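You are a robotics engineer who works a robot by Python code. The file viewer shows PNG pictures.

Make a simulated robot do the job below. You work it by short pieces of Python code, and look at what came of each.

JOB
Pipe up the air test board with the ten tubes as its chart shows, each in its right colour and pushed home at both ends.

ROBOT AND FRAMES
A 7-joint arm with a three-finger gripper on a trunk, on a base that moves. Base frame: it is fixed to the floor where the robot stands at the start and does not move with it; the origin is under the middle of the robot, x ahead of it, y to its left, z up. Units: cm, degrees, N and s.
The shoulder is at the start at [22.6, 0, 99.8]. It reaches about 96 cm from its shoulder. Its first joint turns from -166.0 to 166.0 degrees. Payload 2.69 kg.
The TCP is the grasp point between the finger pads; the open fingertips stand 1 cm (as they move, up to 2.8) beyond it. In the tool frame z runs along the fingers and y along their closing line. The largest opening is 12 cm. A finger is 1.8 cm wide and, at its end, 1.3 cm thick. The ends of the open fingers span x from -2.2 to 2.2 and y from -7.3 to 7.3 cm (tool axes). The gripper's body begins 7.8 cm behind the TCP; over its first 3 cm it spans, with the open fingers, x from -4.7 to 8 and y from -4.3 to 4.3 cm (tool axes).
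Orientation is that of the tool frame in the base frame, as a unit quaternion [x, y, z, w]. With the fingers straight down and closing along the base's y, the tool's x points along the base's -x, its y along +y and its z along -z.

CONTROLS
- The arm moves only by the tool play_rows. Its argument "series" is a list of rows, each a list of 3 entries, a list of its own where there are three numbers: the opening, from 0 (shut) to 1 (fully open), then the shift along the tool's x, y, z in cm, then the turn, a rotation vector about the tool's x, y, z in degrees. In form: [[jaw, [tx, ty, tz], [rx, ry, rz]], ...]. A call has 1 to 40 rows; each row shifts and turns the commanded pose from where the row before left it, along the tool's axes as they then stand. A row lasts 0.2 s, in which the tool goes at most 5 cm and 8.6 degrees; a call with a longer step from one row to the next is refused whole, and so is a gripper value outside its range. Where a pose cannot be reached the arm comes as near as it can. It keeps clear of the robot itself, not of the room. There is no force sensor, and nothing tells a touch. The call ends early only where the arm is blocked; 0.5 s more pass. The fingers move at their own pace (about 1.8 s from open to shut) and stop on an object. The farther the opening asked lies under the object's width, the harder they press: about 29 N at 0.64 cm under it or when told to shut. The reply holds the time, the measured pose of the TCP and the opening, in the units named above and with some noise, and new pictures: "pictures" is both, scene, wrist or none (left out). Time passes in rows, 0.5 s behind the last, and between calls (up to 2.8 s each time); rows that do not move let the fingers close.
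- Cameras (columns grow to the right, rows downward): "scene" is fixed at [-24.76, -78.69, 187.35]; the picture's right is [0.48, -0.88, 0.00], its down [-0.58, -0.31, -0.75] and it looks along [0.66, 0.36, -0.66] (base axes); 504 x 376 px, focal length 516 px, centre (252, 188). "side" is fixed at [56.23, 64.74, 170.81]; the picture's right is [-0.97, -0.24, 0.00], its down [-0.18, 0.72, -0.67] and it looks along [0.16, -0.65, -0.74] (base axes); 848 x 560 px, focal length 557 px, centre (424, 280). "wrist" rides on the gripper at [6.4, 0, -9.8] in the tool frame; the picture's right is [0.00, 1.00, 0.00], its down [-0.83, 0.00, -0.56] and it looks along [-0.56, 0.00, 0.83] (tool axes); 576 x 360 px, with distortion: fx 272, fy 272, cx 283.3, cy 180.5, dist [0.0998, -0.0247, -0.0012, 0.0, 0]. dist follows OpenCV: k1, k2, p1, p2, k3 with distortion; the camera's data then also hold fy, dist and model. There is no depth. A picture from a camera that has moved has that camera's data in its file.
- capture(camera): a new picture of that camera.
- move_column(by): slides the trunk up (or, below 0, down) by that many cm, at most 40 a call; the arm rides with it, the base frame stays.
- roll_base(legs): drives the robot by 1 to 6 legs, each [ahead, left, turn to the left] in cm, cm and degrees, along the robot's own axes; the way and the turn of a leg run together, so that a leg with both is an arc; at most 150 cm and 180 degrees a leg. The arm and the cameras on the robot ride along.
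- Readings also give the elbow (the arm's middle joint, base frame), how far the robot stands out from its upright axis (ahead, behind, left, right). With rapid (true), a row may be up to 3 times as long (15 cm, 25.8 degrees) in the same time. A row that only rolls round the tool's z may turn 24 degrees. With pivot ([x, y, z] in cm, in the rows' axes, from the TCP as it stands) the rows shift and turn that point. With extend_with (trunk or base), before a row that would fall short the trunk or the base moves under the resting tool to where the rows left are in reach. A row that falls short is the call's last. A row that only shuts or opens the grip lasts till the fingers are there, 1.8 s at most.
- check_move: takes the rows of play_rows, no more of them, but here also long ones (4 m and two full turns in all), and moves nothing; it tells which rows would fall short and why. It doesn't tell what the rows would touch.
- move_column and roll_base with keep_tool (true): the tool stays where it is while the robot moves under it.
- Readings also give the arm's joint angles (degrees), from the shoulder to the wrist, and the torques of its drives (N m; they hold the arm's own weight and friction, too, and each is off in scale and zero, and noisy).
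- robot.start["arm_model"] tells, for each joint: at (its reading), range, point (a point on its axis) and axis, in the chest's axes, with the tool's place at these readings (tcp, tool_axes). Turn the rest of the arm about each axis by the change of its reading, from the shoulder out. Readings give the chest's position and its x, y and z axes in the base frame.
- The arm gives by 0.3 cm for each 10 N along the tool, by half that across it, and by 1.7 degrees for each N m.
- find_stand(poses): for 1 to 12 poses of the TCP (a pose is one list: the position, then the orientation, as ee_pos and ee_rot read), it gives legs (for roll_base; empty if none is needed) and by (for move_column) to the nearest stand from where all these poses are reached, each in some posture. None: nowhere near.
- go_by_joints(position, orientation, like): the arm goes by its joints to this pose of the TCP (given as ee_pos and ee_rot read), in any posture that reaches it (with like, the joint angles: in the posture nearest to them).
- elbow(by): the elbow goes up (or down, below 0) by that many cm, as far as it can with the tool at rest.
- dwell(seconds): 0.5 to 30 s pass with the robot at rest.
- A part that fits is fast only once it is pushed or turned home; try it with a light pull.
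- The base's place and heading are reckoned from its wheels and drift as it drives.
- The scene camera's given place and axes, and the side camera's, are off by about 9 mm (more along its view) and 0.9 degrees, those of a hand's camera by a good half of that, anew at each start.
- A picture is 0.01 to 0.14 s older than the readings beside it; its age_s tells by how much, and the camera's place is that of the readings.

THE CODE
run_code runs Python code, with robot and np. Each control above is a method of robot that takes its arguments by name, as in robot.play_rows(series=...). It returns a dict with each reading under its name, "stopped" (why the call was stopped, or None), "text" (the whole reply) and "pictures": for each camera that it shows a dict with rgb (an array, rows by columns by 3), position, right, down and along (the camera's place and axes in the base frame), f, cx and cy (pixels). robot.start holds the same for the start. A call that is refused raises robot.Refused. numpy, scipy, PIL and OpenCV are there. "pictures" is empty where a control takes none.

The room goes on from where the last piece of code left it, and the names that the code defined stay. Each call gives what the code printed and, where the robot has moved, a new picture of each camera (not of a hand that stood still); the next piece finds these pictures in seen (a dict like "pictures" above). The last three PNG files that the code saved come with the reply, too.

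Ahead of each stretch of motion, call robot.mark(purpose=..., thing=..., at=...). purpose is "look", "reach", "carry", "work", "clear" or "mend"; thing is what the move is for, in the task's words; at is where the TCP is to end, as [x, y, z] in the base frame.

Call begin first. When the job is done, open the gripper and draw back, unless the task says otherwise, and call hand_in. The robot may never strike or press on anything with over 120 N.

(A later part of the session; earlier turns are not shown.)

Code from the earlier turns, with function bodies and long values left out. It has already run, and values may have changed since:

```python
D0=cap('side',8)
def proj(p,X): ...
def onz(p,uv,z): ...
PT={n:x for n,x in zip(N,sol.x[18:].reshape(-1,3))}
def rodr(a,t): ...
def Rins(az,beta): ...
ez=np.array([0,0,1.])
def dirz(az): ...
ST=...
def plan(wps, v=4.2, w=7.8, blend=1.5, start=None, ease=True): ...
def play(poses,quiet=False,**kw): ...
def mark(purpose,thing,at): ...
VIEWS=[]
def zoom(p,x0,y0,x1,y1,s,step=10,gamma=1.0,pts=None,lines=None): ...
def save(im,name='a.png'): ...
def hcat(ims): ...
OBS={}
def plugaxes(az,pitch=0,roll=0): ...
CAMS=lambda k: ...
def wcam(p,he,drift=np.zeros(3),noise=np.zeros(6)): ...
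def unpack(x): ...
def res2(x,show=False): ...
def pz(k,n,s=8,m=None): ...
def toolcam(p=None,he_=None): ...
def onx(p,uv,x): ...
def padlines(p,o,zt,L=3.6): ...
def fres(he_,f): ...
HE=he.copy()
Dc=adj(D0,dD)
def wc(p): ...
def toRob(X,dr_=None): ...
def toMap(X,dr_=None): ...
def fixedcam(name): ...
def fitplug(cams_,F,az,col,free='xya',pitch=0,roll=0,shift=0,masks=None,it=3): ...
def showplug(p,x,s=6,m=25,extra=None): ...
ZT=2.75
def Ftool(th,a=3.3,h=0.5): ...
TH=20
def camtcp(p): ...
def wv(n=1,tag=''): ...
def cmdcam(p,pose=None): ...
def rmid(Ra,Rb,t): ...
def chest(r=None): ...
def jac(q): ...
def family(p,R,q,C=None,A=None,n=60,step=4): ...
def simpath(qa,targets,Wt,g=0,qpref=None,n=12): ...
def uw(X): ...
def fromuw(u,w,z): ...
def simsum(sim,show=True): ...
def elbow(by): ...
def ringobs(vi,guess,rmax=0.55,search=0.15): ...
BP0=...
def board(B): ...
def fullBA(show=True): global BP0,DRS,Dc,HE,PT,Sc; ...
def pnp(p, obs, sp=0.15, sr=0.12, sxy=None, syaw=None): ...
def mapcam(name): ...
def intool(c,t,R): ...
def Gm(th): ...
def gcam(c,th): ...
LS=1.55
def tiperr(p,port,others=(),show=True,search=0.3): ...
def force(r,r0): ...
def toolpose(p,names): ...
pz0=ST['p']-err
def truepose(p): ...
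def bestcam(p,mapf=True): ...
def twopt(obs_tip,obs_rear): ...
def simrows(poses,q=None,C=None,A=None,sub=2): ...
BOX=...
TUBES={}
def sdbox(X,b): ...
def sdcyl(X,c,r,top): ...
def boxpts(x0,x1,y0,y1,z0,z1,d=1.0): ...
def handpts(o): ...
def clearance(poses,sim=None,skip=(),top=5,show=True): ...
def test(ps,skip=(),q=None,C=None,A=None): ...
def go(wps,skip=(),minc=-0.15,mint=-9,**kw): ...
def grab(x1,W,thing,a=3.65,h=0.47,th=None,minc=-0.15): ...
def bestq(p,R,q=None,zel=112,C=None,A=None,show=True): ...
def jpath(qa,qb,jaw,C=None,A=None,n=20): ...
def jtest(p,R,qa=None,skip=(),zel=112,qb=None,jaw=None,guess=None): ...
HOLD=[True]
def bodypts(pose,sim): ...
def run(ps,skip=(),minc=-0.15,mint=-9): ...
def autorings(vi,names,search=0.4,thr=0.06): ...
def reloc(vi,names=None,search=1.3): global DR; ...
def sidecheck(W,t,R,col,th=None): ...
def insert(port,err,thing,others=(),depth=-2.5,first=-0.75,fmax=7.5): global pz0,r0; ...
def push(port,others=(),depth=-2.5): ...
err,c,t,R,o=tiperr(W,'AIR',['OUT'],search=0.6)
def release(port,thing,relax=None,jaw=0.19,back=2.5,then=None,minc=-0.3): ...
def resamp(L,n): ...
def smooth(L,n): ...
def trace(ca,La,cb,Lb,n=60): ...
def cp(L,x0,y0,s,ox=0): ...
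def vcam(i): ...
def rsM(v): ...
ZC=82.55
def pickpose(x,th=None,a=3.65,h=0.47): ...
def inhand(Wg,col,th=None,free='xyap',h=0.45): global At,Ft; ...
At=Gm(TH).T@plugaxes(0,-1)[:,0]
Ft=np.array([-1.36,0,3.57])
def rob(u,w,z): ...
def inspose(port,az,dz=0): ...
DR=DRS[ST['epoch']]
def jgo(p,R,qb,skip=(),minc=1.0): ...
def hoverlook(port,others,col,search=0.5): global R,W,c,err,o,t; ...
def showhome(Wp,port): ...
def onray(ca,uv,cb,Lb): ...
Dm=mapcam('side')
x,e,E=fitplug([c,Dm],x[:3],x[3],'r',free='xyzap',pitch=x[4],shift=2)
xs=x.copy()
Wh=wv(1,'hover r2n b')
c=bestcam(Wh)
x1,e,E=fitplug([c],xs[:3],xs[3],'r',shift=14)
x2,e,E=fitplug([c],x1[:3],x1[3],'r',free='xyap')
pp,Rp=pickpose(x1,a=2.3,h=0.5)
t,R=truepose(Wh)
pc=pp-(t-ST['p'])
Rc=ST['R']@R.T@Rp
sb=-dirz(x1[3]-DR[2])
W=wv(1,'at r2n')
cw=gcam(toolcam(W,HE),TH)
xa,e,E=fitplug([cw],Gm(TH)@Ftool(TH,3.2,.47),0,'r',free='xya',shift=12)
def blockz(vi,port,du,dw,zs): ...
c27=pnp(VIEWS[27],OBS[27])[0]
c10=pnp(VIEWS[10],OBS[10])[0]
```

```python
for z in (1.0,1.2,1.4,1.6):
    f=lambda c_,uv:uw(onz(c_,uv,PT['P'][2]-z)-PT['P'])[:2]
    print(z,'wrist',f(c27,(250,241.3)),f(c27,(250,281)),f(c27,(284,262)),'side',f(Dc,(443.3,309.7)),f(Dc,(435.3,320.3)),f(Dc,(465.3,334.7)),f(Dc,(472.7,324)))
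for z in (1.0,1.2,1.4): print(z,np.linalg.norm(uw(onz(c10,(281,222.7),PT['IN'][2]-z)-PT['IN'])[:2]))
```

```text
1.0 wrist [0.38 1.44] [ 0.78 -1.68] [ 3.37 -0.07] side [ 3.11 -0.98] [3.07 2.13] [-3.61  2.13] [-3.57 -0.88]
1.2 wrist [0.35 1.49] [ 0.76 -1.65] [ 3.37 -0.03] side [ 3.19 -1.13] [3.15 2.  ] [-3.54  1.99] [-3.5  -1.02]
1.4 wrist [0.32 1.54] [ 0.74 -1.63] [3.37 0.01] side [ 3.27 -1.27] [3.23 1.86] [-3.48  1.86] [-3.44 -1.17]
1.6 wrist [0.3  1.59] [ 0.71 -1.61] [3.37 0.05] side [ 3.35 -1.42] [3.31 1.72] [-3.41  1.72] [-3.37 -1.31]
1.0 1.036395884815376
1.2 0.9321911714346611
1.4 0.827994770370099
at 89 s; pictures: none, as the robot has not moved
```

```python
for k in list(BOX):
    if k[0] in 'vc' or k in('Pblk','AIRblk','reg'):
        top={'v':BP0['zV'],'c':BP0['zC'],'P':BP0['zV'],'A':BP0['zA'],'r':BP0['zR']}[k[0]]-1.55
        BOX[k]=BOX[k][:5]+(top,)
for i in range(4):
    w=BP0['wV']-i*BP0['pV']; BOX['coil%d'%(i+1)]=(57.5,60.5,w-1.4,w+1.4,83,86.1)
def inhand(Wg,col,a=3.65,h=0.45,th=None,usep=True):
    global Ft,At
    th=TH if th is None else th
    cw=gcam(toolcam(Wg,HE),th); Fg=Gm(th)@Ftool(th,a,h)
    xa,e,E=fitplug([cw],Fg,0,col,free='xya',shift=5)
    xb,e2,E=fitplug([cw],xa[:3],xa[3],col,free='xyap'); print('  in hand',Gm(th).T@xa[:3],round(e,2),'pitch free',Gm(th).T@xb[:3],xb[3:5],round(e2,2))
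    pt=(xb[4]+1.2)*usep; pt=0 if abs(pt)<1.5 else pt
    Ft=Gm(th).T@xb[:3]+[-0.03,0,0.05]; At=Gm(th).T@plugaxes(xb[3]*0.3,pt)[:,0]; HOLD[0]=True
    return showplug(cw,xb,7,15)
r=play([(ST['p'],ST['R'],0.0)]); Wg=wv(1,'shut r2n'); save(inhand(Wg,'r',a=2.76,h=0.5)); print(Ft,At)
pi_,Ri=inspose('P',71,2.2); R0=ST['R']
ps=plan([(ST['p']+[0,0,5],R0),(rob(92,16,101),rmid(R0,Ri,0.35)),(rob(80,13,103),rmid(R0,Ri,0.62))],v=3.2); sim,_,_=test(ps)
ph=pi_+[0,0,3.5]-dirz(71)*1.5
qb,b=jtest(ph,Ri,sim[-1][0],zel=114); test(plan([(pi_,Ri),(pi_-[0,0,3.7],Ri)],start=(ph,Ri,0)),['P'],qb);
```

```text
t 90.2 pos [102.74 -13.27  85.34] err [-0.03  0.07 -0.07] rot err [ 0.1   0.21 -0.04] open 1.31 stopped None
  q [21.5, 95.8, -92.7, 49.5, -65.2, 92.8, 87.7] elbow [67.08, -14.57, 105.96] chest z 102.8
  view 42 shut r2n cam-cmd [-0.06  0.01  0.11] [0.02 0.25 0.09]
  in hand [-0.26  0.08  3.11] 0.75 pitch free [-0.25  0.08  3.11] [3.95 0.79] 0.71
[-0.28  0.08  3.16] [-0.93  0.02  0.37]
  sim: min elbow z 96.7, end elbow [ 37.05 -22.78  96.7 ], end q [ 72.  77. -56. 107. -57.  87.   8.], margins [92. 23. 55. 40. 99. 19. 84.], reach err 0.00
  clear(17 rows): table 1.4 plug@0; wall 7.5 wrist@0; v4 10.7 elbow@16; coil4 10.7 elbow@16; GB 10.9 tip@11
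  bestq [  98.  106.  -96.  120.  -10.   79. -100.] [ 23.09 -16.32 112.09]
  joint path uwz [[78.0, 13.0, 102.0], [75.0, 13.0, 101.0], [72.0, 14.0, 99.0], [70.0, 14.0, 98.0], [67.0, 14.0, 97.0], [65.0, 14.0, 96.0], [63.0, 14.0, 96.0]]
  sim: min elbow z 97.5, end elbow [ 23.09 -16.32 112.09], end q [  98.  106.  -96.  120.  -10.   79. -100.], margins [ 66.  18.  51.  27. 109.  29.  72.], reach err 0.00
  clear(20 rows): P 5.8 plug@19; 1A 6.6 tip@19; 1B 6.9 tip@19; Pblk 7.2 tip@17; 2A 7.6 box@19
  sim: min elbow z 108.5, end elbow [ 23.78 -17.7  108.52], end q [  96.  101. -105.  122.  -17.   73. -103.], margins [ 66.  19.  42.  25. 147.  38.  69.], reach err 0.00
  clear(4 rows): Pblk -0.0 tip@3; 1A 0.3 knuckle@3; 2A 0.4 box@3; 2B 0.4 box@3; v1 1.3 knuckle@3
at 90 s; pictures: scene, wrist, side, a.png
```

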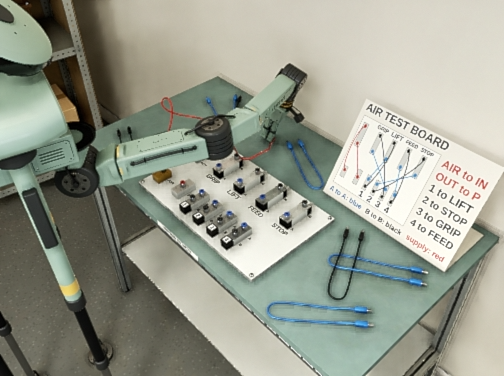

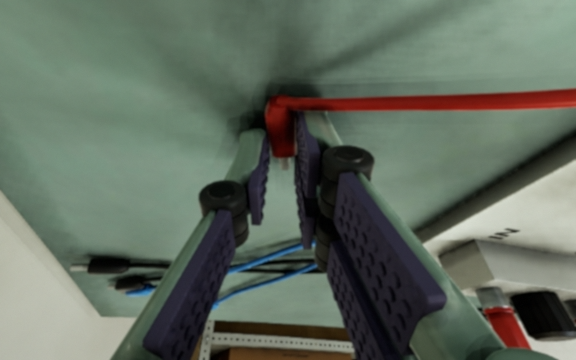

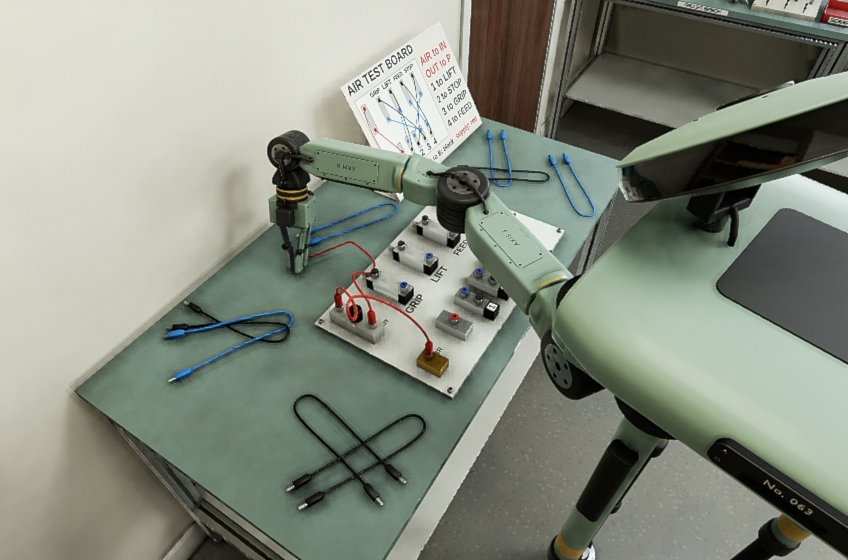

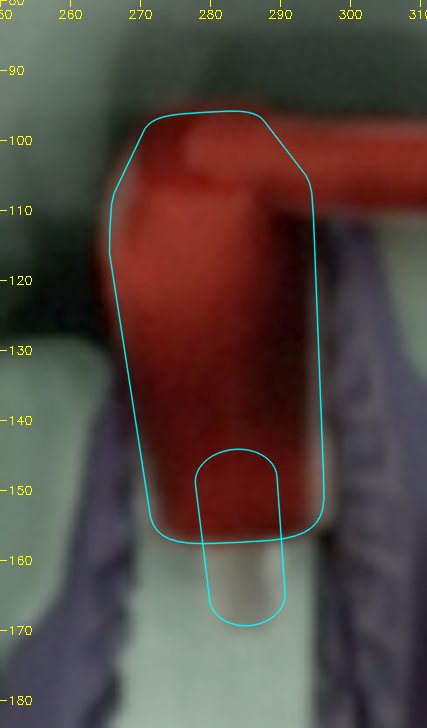

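```python
def inspose(port,az,dz=0):
    th=np.degrees(np.arctan2(At[2],-At[0])); R=Rins(az-DR[2],th); a=R@At; ax=np.cross(a,-ez); s=np.linalg.norm(ax)
    if s>1e-6: R=rodr(ax/s,np.arcsin(s))@R
    return toRob(PT[port])+[0,0,dz]-R@(Ft+At*LS),R
At=Gm(TH).T@plugaxes(3.5,0.5)[:,0]
pi_,Ri=inspose('P',71,2.2); ph=pi_+[0,0,5]-dirz(71)*1.5
ps=plan([(ST['p']+[0,0,5],R0),(rob(94,17,102),rmid(R0,Ri,0.22))],v=3.2); sim,_,_=test(ps)
qb,b=jtest(ph,Ri,sim[-1][0],zel=114)
```

```text
sim: min elbow z 106.9, end elbow [ 52.57 -21.3  112.  ], end q [ 47. 103. -74.  80. -61.  89.  68.], margins [117.  21.  55.  47.  99.  19.  84.], reach err 0.00
  clear(8 rows): table 1.4 plug@0; wall 7.5 wrist@0; board 11.0 tip@0; c1 12.7 tip@4; GB 12.8 tip@4
  bestq [ 97. 105. -95. 119.  -8.  81. -95.] [ 23.37 -16.64 111.69]
  joint path uwz [[90.0, 14.0, 101.0], [86.0, 13.0, 99.0], [81.0, 12.0, 97.0], [76.0, 12.0, 97.0], [71.0, 12.0, 96.0], [67.0, 13.0, 96.0], [63.0, 14.0, 97.0]]
  sim: min elbow z 111.7, end elbow [ 23.37 -16.64 111.69], end q [ 97. 105. -95. 119.  -8.  81. -95.], margins [ 67.  19.  52.  28. 105.  26.  77.], reach err 0.00
  clear(20 rows): GA 6.1 plug@10; 1A 6.4 tip@16; LA 6.7 tip@10; P 6.8 plug@17; v1 7.2 tip@15
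at 90 s; pictures: none, as the robot has not moved
```

```python
mark('carry','red tube',pi_-[0,0,3.7])
r=run(ps); qb=bestq(ph,Ri,qb,114); r=jgo(ph,Ri,qb); r=go([(pi_,Ri)],v=2.5)
hoverlook('P',['GA'],'r')
Dm=mapcam('side'); save(zoom(Dm,300,220,520,400,5,step=20),'b.png')
```

```text
sim: min elbow z 106.9, end elbow [ 52.57 -21.3  112.  ], end q [ 47. 103. -74.  80. -61.  89.  68.], margins [117.  21.  55.  47.  99.  19.  84.], reach err 0.00
  clear(8 rows): table 1.4 plug@0; wall 7.5 wrist@0; board 11.0 tip@0; c1 12.7 tip@4; GB 12.8 tip@4
t 92.2 pos [ 93.43 -15.15 102.14] err [-0.03 -0.1   0.14] rot err [ 0.04 -0.17 -0.06] open 1.31 stopped None
  q [47.7, 103.4, -74.5, 80.1, -61.3, 88.9, 67.4] elbow [52.38, -21.25, 111.72] chest z 102.8
  bestq [ 97. 106. -96. 119.  -7.  81. -97.] [ 23.62 -16.51 112.67]
t 95.8 pos [64.01 -7.09 97.08] err [-0.14 -0.05 -0.02] rot err [ 0.08 -0.25  0.15] open 1.31 stopped None
  q [97.8, 101.5, -93.3, 118.7, -10.9, 81.6, -92.3] elbow [22.88, -16.63, 110.07] chest z 102.88
  sim: min elbow z 107.7, end elbow [ 23.36 -17.55 107.67], end q [ 97.  99. -99. 121. -16.  77. -94.], margins [ 66.  23.  48.  26. 148.  34.  78.], reach err 0.00
  clear(4 rows): P 2.1 tip@3; 1A 3.4 knuckle@3; Pblk 3.5 tip@3; 2A 3.6 box@3; 2B 3.8 box@3
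t 97.0 pos [64.61 -5.53 92.03] err [-0.03  0.09 -0.07] rot err [ 0.04 -0.2   0.1 ] open 1.31 stopped None
  q [96.5, 99.3, -99.2, 121.1, -15.0, 76.8, -95.2] elbow [23.81, -17.35, 107.9] chest z 102.75
  view 43 over P cam-cmd [-0.03 -0.13 -0.1 ] [-0.01 -0.13  0.04]
  ring P [287.47 185.14] 0.083  ring GA [530.19 194.27] 0.492
  pnp [-0.07 -0.05 -0.05 -0.01  0.01  0.01] 0.01 tip-port (u,w,z) [-0.03 -0.2   2.05] axis [ 0.  0. -1.]
  wrist+side [-0.36  0.2   3.24] 7.1 0.66 vs [-0.28  0.08  3.16]
at 97 s; pictures: scene, wrist, side, a.png, b.png
```

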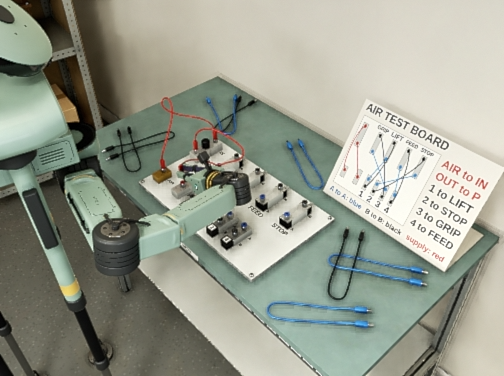

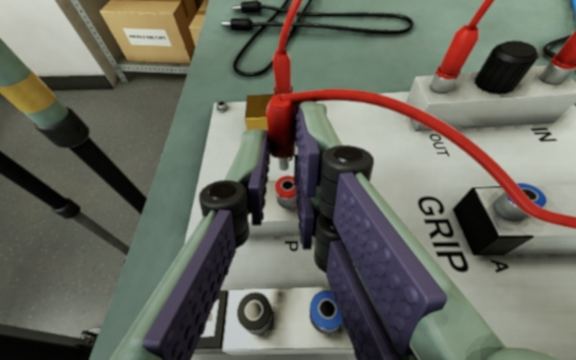

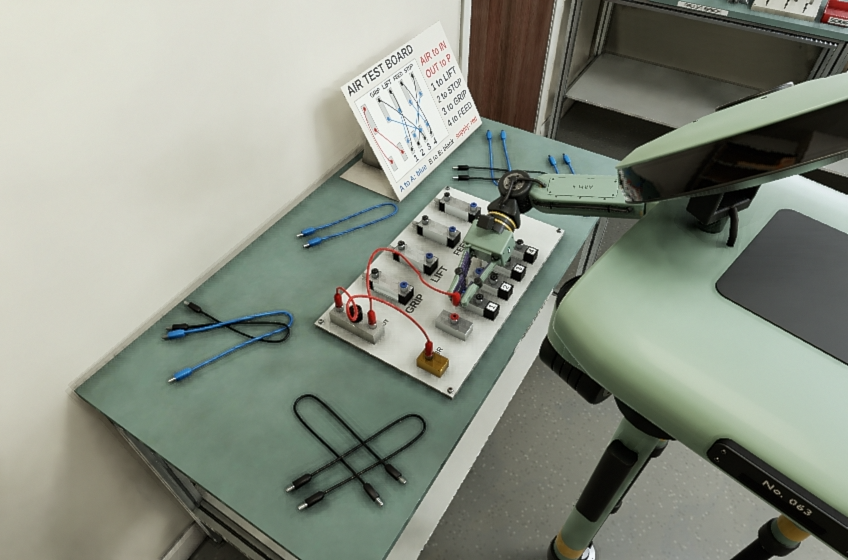

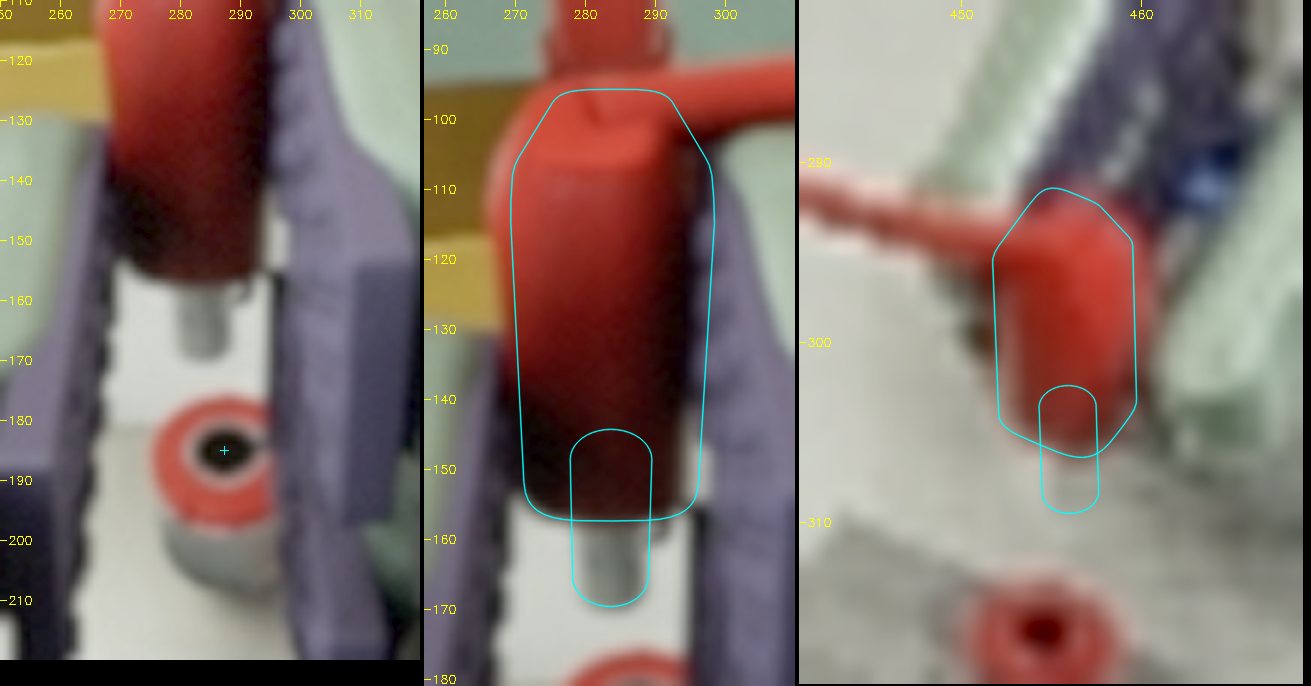

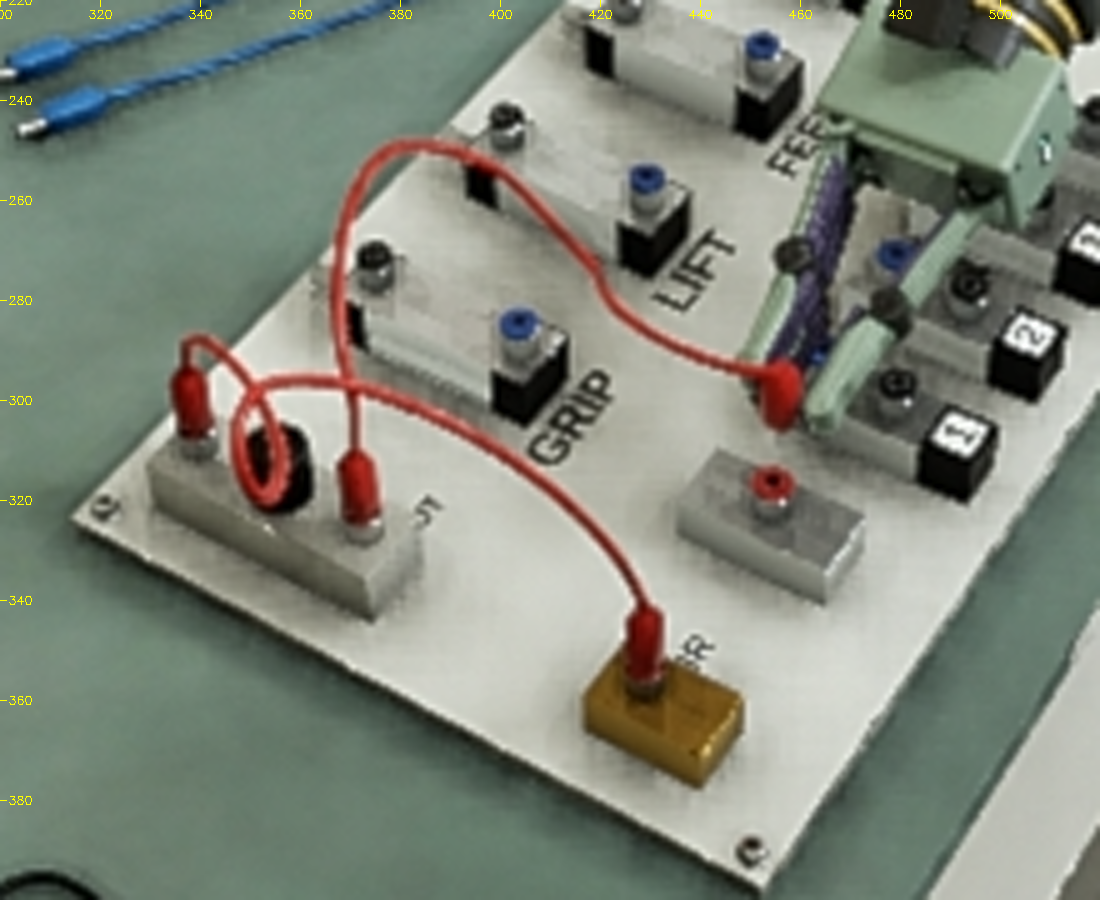

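```python
Ft=np.array([-0.28,0.03,3.16]); At=Gm(TH).T@plugaxes(2.5,0.5)[:,0]
wps=[inspose('P',a,d) for a,d in((85,3),(100,3),(115,2.2))]
ps=plan(wps); sim,_,_=test(ps); test(plan([(wps[-1][0]-[0,0,3.7],wps[-1][1])],start=ps[-1]),['P'],sim[-1][0])
mark('carry','red tube',wps[-1][0]-[0,0,3.7])
r=run(ps)
def sidecheck(W,t,R,col,th=None):
    th=TH if th is None else th
    Dm=mapcam('side'); cd=gcam(intool(Dm,t,R),th); cw=gcam(toolcam(W,HE),th); Fg=Gm(th)@Ft; ag=Gm(th)@At
    x0=np.r_[Fg,np.degrees(np.arctan2(ag[1],ag[0])),np.degrees(np.arcsin(-ag[2])),0]
    return hcat([showplug(cw,x0,7,12),showplug(cd,x0,18,10)]),None
hoverlook('P',['1A','1B'],'r')
Dm=mapcam('side'); Sm=mapcam('scene'); save(hcat([zoom(Dm,300,220,520,400,4,step=20),zoom(Sm,140,90,280,210,6,step=20)]),'b.png')
```

```text
sim: min elbow z 107.1, end elbow [ 40.82 -23.33 107.81], end q [  67.   99. -101.  103.  -19.  106. -108.], margins [ 69.  25.  46.  27. 144.   9.  64.], reach err 0.00
  clear(8 rows): P 2.1 tip@7; Pblk 3.6 tip@7; 1A 3.6 knuckle@0; 2A 3.8 box@0; 2B 4.0 box@0
  sim: min elbow z 106.3, end elbow [ 41.36 -23.54 106.34], end q [  66.   97. -105.  103.  -23.  104. -111.], margins [ 98.  27.  42.  44. 141.  11.  61.], reach err 0.00
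  clear(1 rows): Pblk -0.1 tip@0; LA 0.9 box@0; 1A 1.5 knuckle@0; c2 1.8 box@0; board 2.2 tip@0
  sim: min elbow z 107.1, end elbow [ 40.82 -23.33 107.81], end q [  67.   99. -101.  103.  -19.  106. -108.], margins [ 69.  25.  46.  27. 144.   9.  64.], reach err 0.00
  clear(8 rows): P 2.1 tip@7; Pblk 3.6 tip@7; 1A 3.6 knuckle@0; 2A 3.8 box@0; 2B 4.0 box@0
t 99.1 pos [66.75 -5.45 92.14] err [-0.05  0.08  0.04] rot err [ 0.28 -0.02  0.05] open 1.31 stopped None
  q [67.4, 95.9, -98.7, 103.2, -21.2, 107.1, -105.2] elbow [40.54, -23.42, 106.06] chest z 102.97
  view 44 over P cam-cmd [ 0.08 -0.17 -0.13] [ 0.15 -0.1   0.07]
  ring P [287.32 186.57] 0.075  ring 1A [203.02 299.84] 0.61  ring 1B [175.24 249.05] 0.162
  pnp [-0.14 -0.01  0.02  0.    0.02  0.01] 0.02 tip-port (u,w,z) [-0.   -0.19  2.1 ] axis [ 0.  0. -1.]
at 99 s; pictures: scene, wrist, side, a.png, b.png
```

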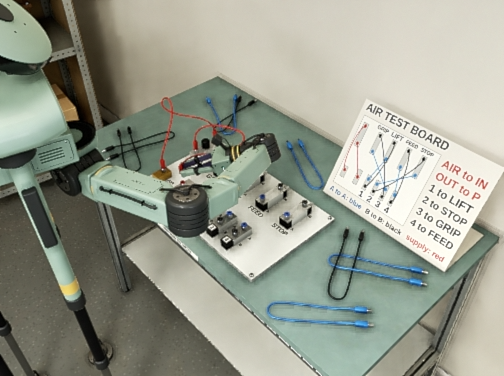

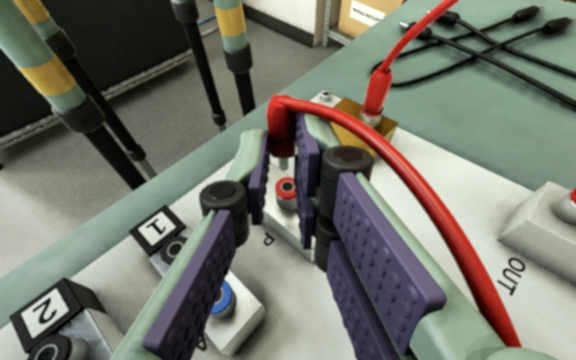

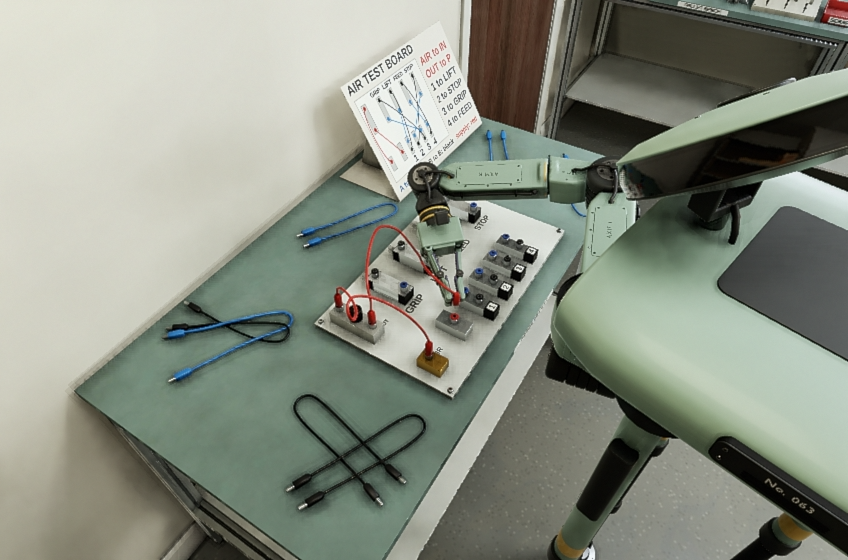

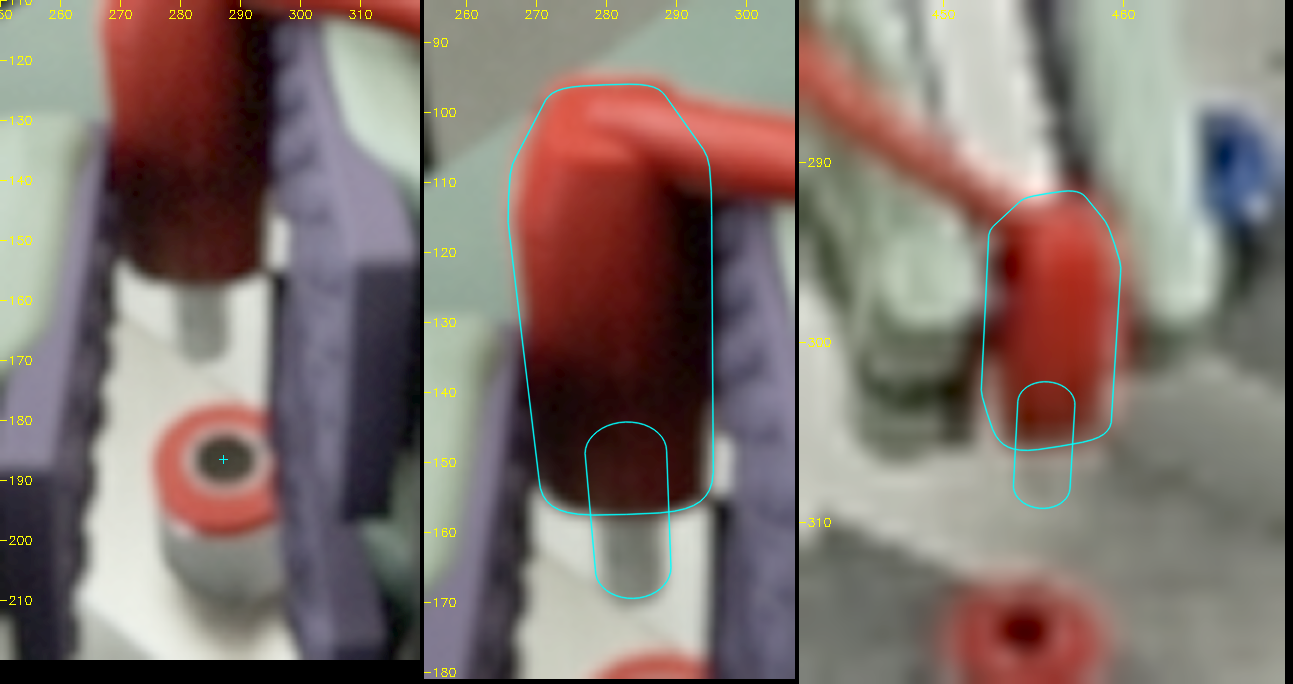

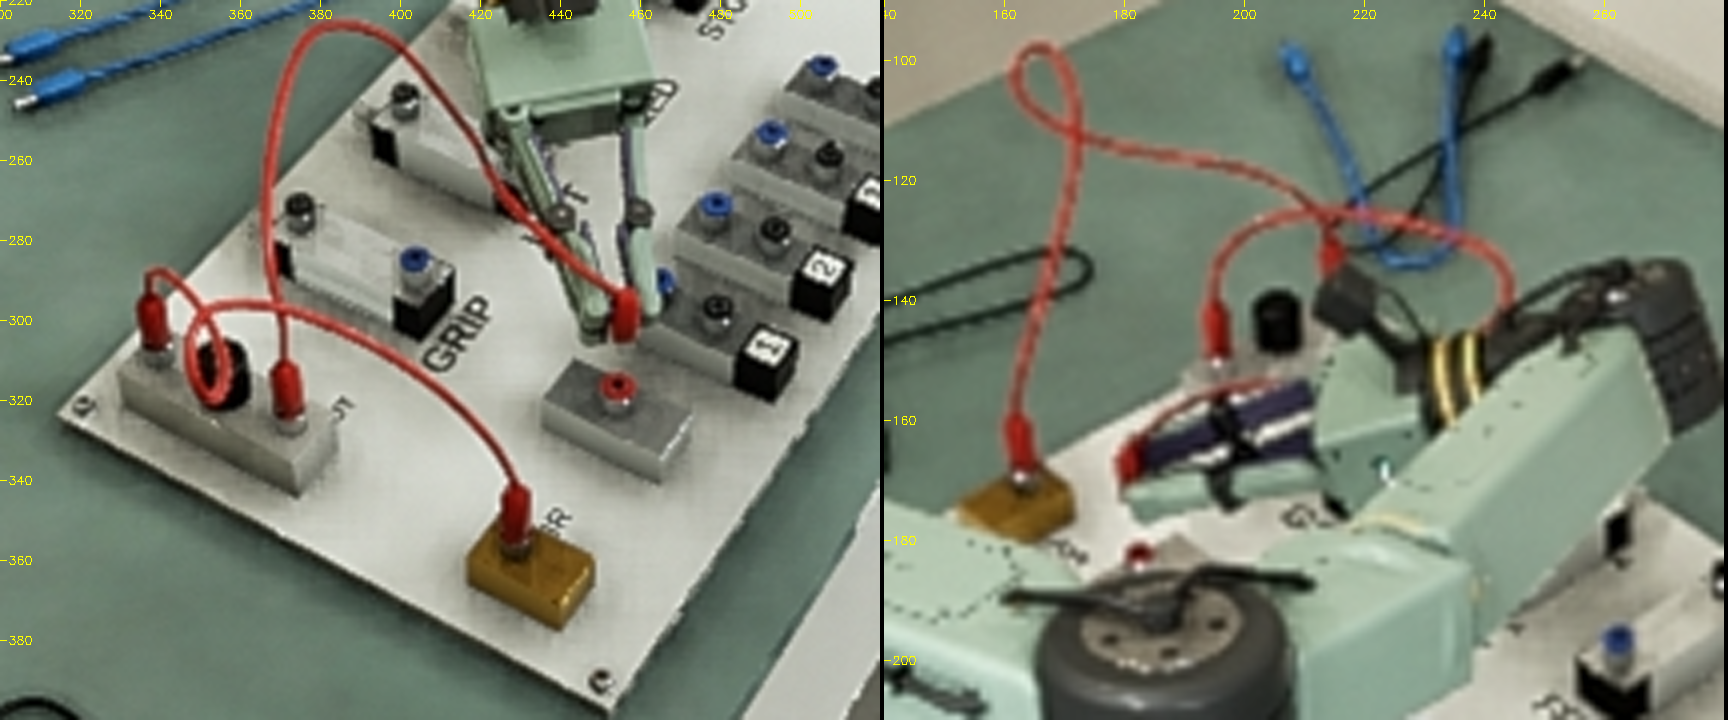

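```python
Wp=insert('P',err,'red tube',depth=-1.55); showhome(Wp,'P')
save(zoom(Wp,240,85,330,200,8,gamma=.6),'b.png')
```

```text
entered: F [ 1.17 -1.24 -4.1 ] err [-0.17  0.07  0.06] open 1.31
  pushed: F [  2.13   1.81 -10.89] err [-0.09  0.05  0.44] open 1.31
  view 45 home P cam-cmd [0.06 0.06 0.12] [0.79 0.22 0.13]
at 102 s; pictures: scene, wrist, side, a.png, b.png
```

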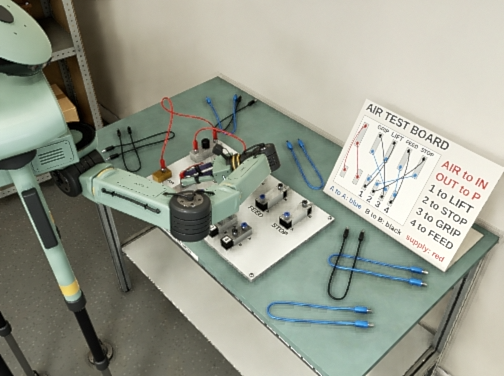

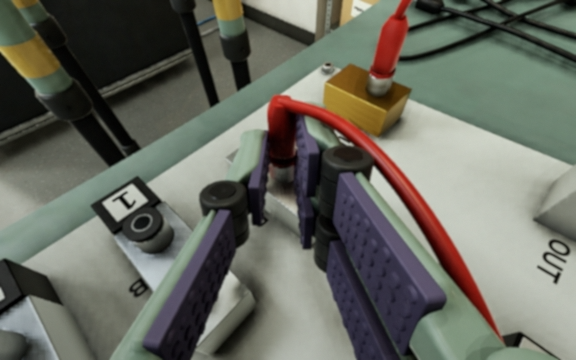

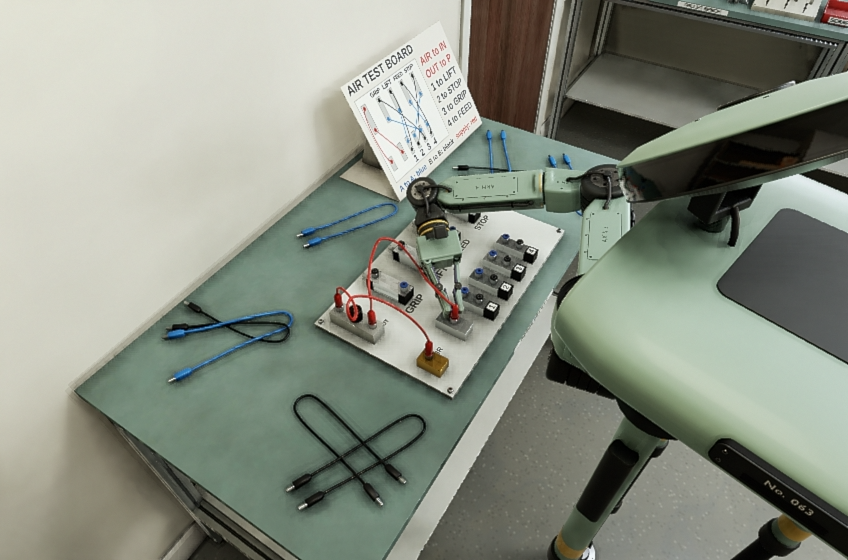

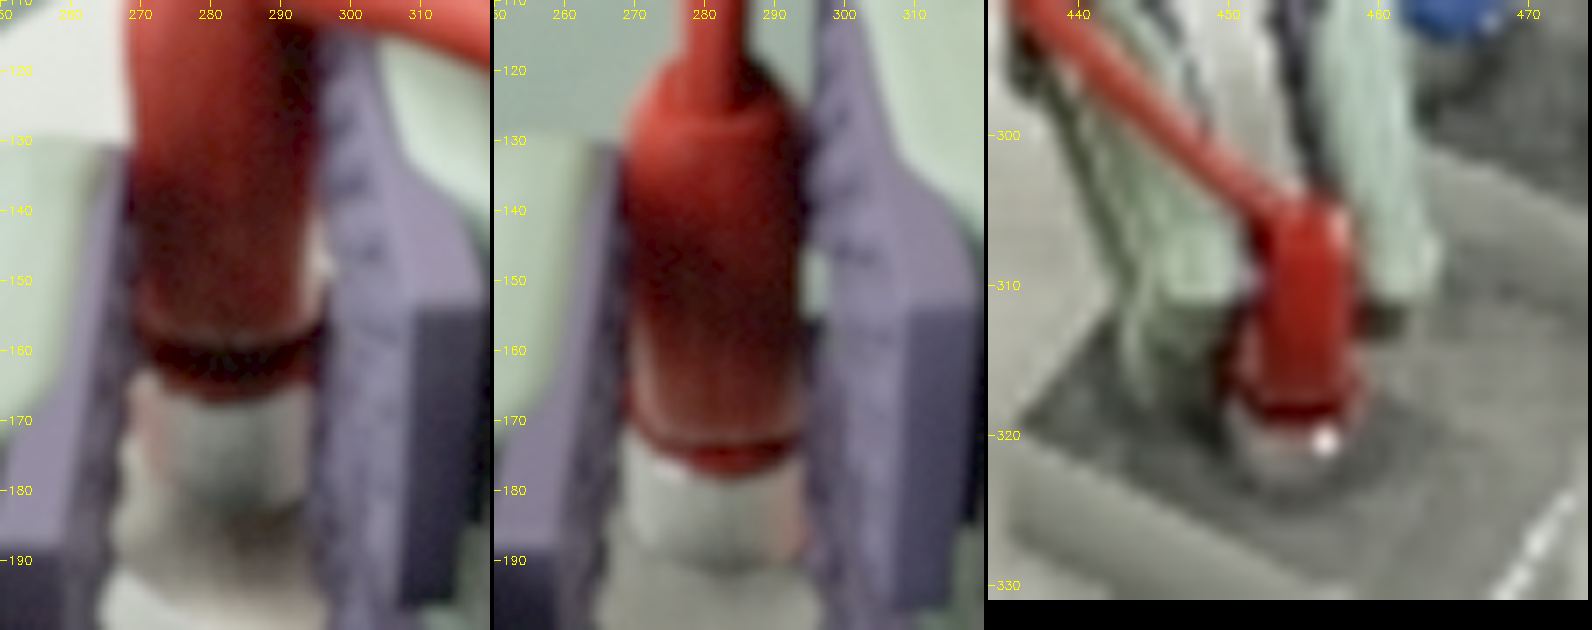

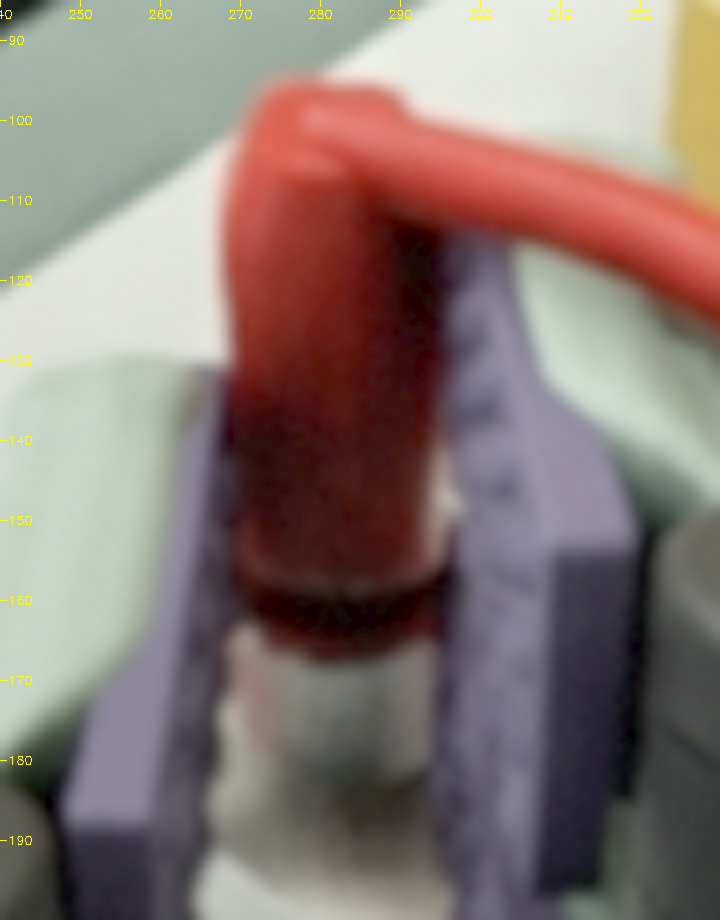

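```python
Rr=ST['R']; fw=Rr[:,2].copy(); fw[2]=0; fw/=np.linalg.norm(fw)
p1=pz0+[0,0,-1.25]; sh=np.array([0,0,0.9])+fw*0.1
mark('work','red tube',pz0+sh-[0,0,1.55])
r=play([(p1,Rr,0.0),(p1,Rr,0.16),(p1+sh*0.5,Rr,0.16),(p1+sh,Rr,0.16),(p1+sh,Rr,0.0)])
pz0=pz0+sh; Ft=Ft-Rr.T@sh
Wp=push('P',depth=-2.3); showhome(Wp,'P')
```

```text
t 103.6 pos [66.8  -5.2  89.59] err [-0.02  0.06 -0.06] rot err [ 0.12 -0.06  0.34] open 1.31 stopped None
  q [66.8, 94.2, -100.6, 102.9, -23.5, 106.1, -106.4] elbow [40.74, -23.27, 104.71] chest z 102.76
  pushed: F [ -1.6    0.54 -19.46] err [0.09 0.08 0.68] open 1.31
  view 46 home P cam-cmd [ 0.11 -0.17  0.63] [ 1.35 -0.02  0.17]
at 105 s; pictures: scene, wrist, side, a.png
```

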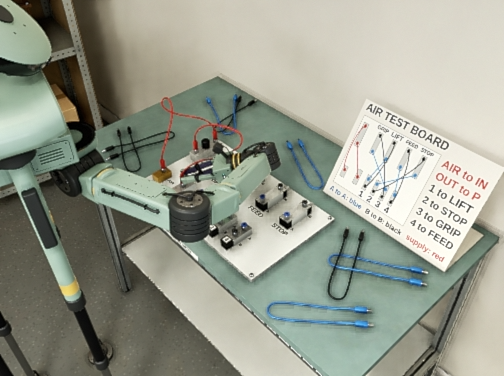

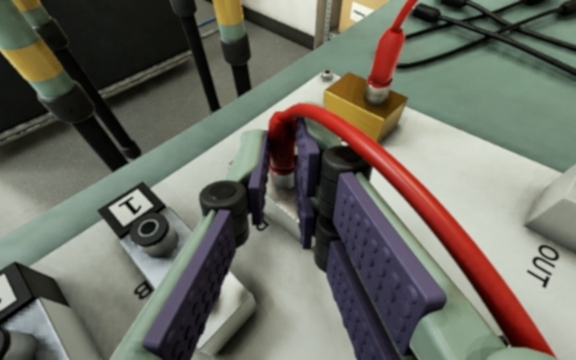

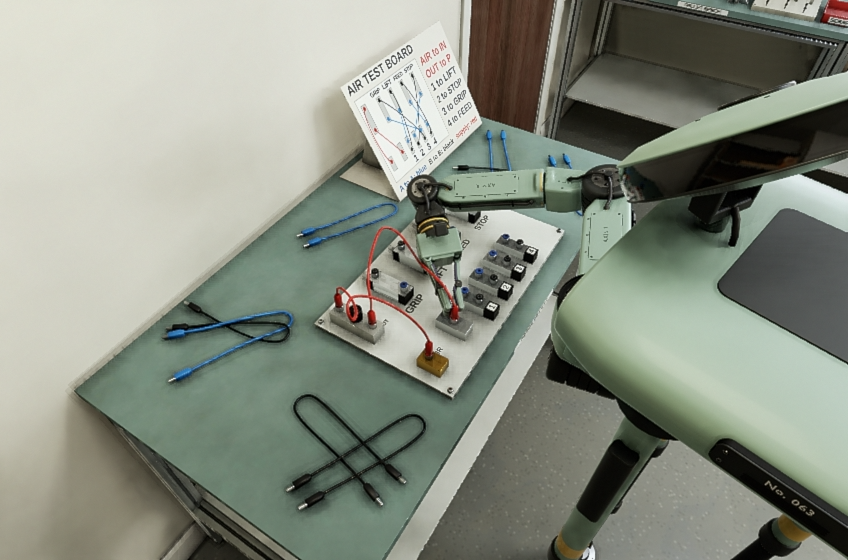

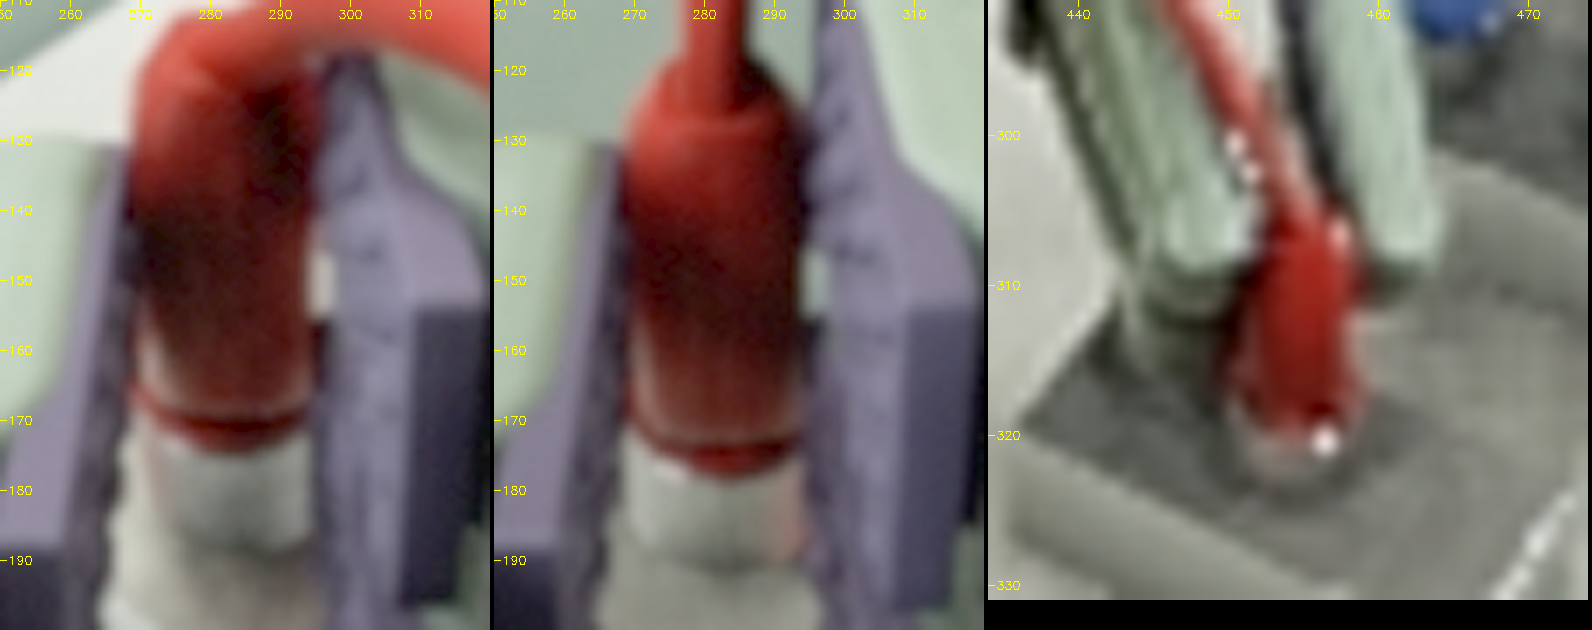

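```python
Rr=ST['R']; Rn=Rins(85,28)
r=release('P','red tube',relax=-1.7,back=3,then=[(rob(66,8,96),rmid(Rr,Rn,0.6)),(rob(69,2,99),Rn)])
W=wv(1,'after P'); Dm=mapcam('side'); Sm=mapcam('scene')
save(hcat([zoom(Dm,300,200,500,380,5,step=20),zoom(Sm,140,90,280,210,6,step=20)]),'a.png')
```

```text
relax to -1.7
  sim: min elbow z 105.3, end elbow [ 33.77 -20.72 113.88], end q [  79.  109. -101.   84.  -13.  108. -110.], margins [ 85.  15.  43.  44. 141.   7.  60.], reach err 0.00
  clear(10 rows): Pblk 0.6 tip@1; LA 1.7 box@0; 1A 2.1 knuckle@1; c2 2.7 box@2; board 3.0 tip@1
t 107.2 pos [ 64.88 -20.87  99.04] err [-0.01  0.01  0.04] rot err [ 0.07  0.03 -0.09] open 2.31 stopped None
  q [80.0, 102.9, -94.1, 84.9, -17.6, 109.0, -103.9] elbow [33.29, -21.51, 110.78] chest z 103.18
  view 47 after P cam-cmd [ 0.04 -0.19 -0.07] [ 0.04 -0.18 -0.24]
at 107 s; pictures: scene, wrist, side, a.png
```

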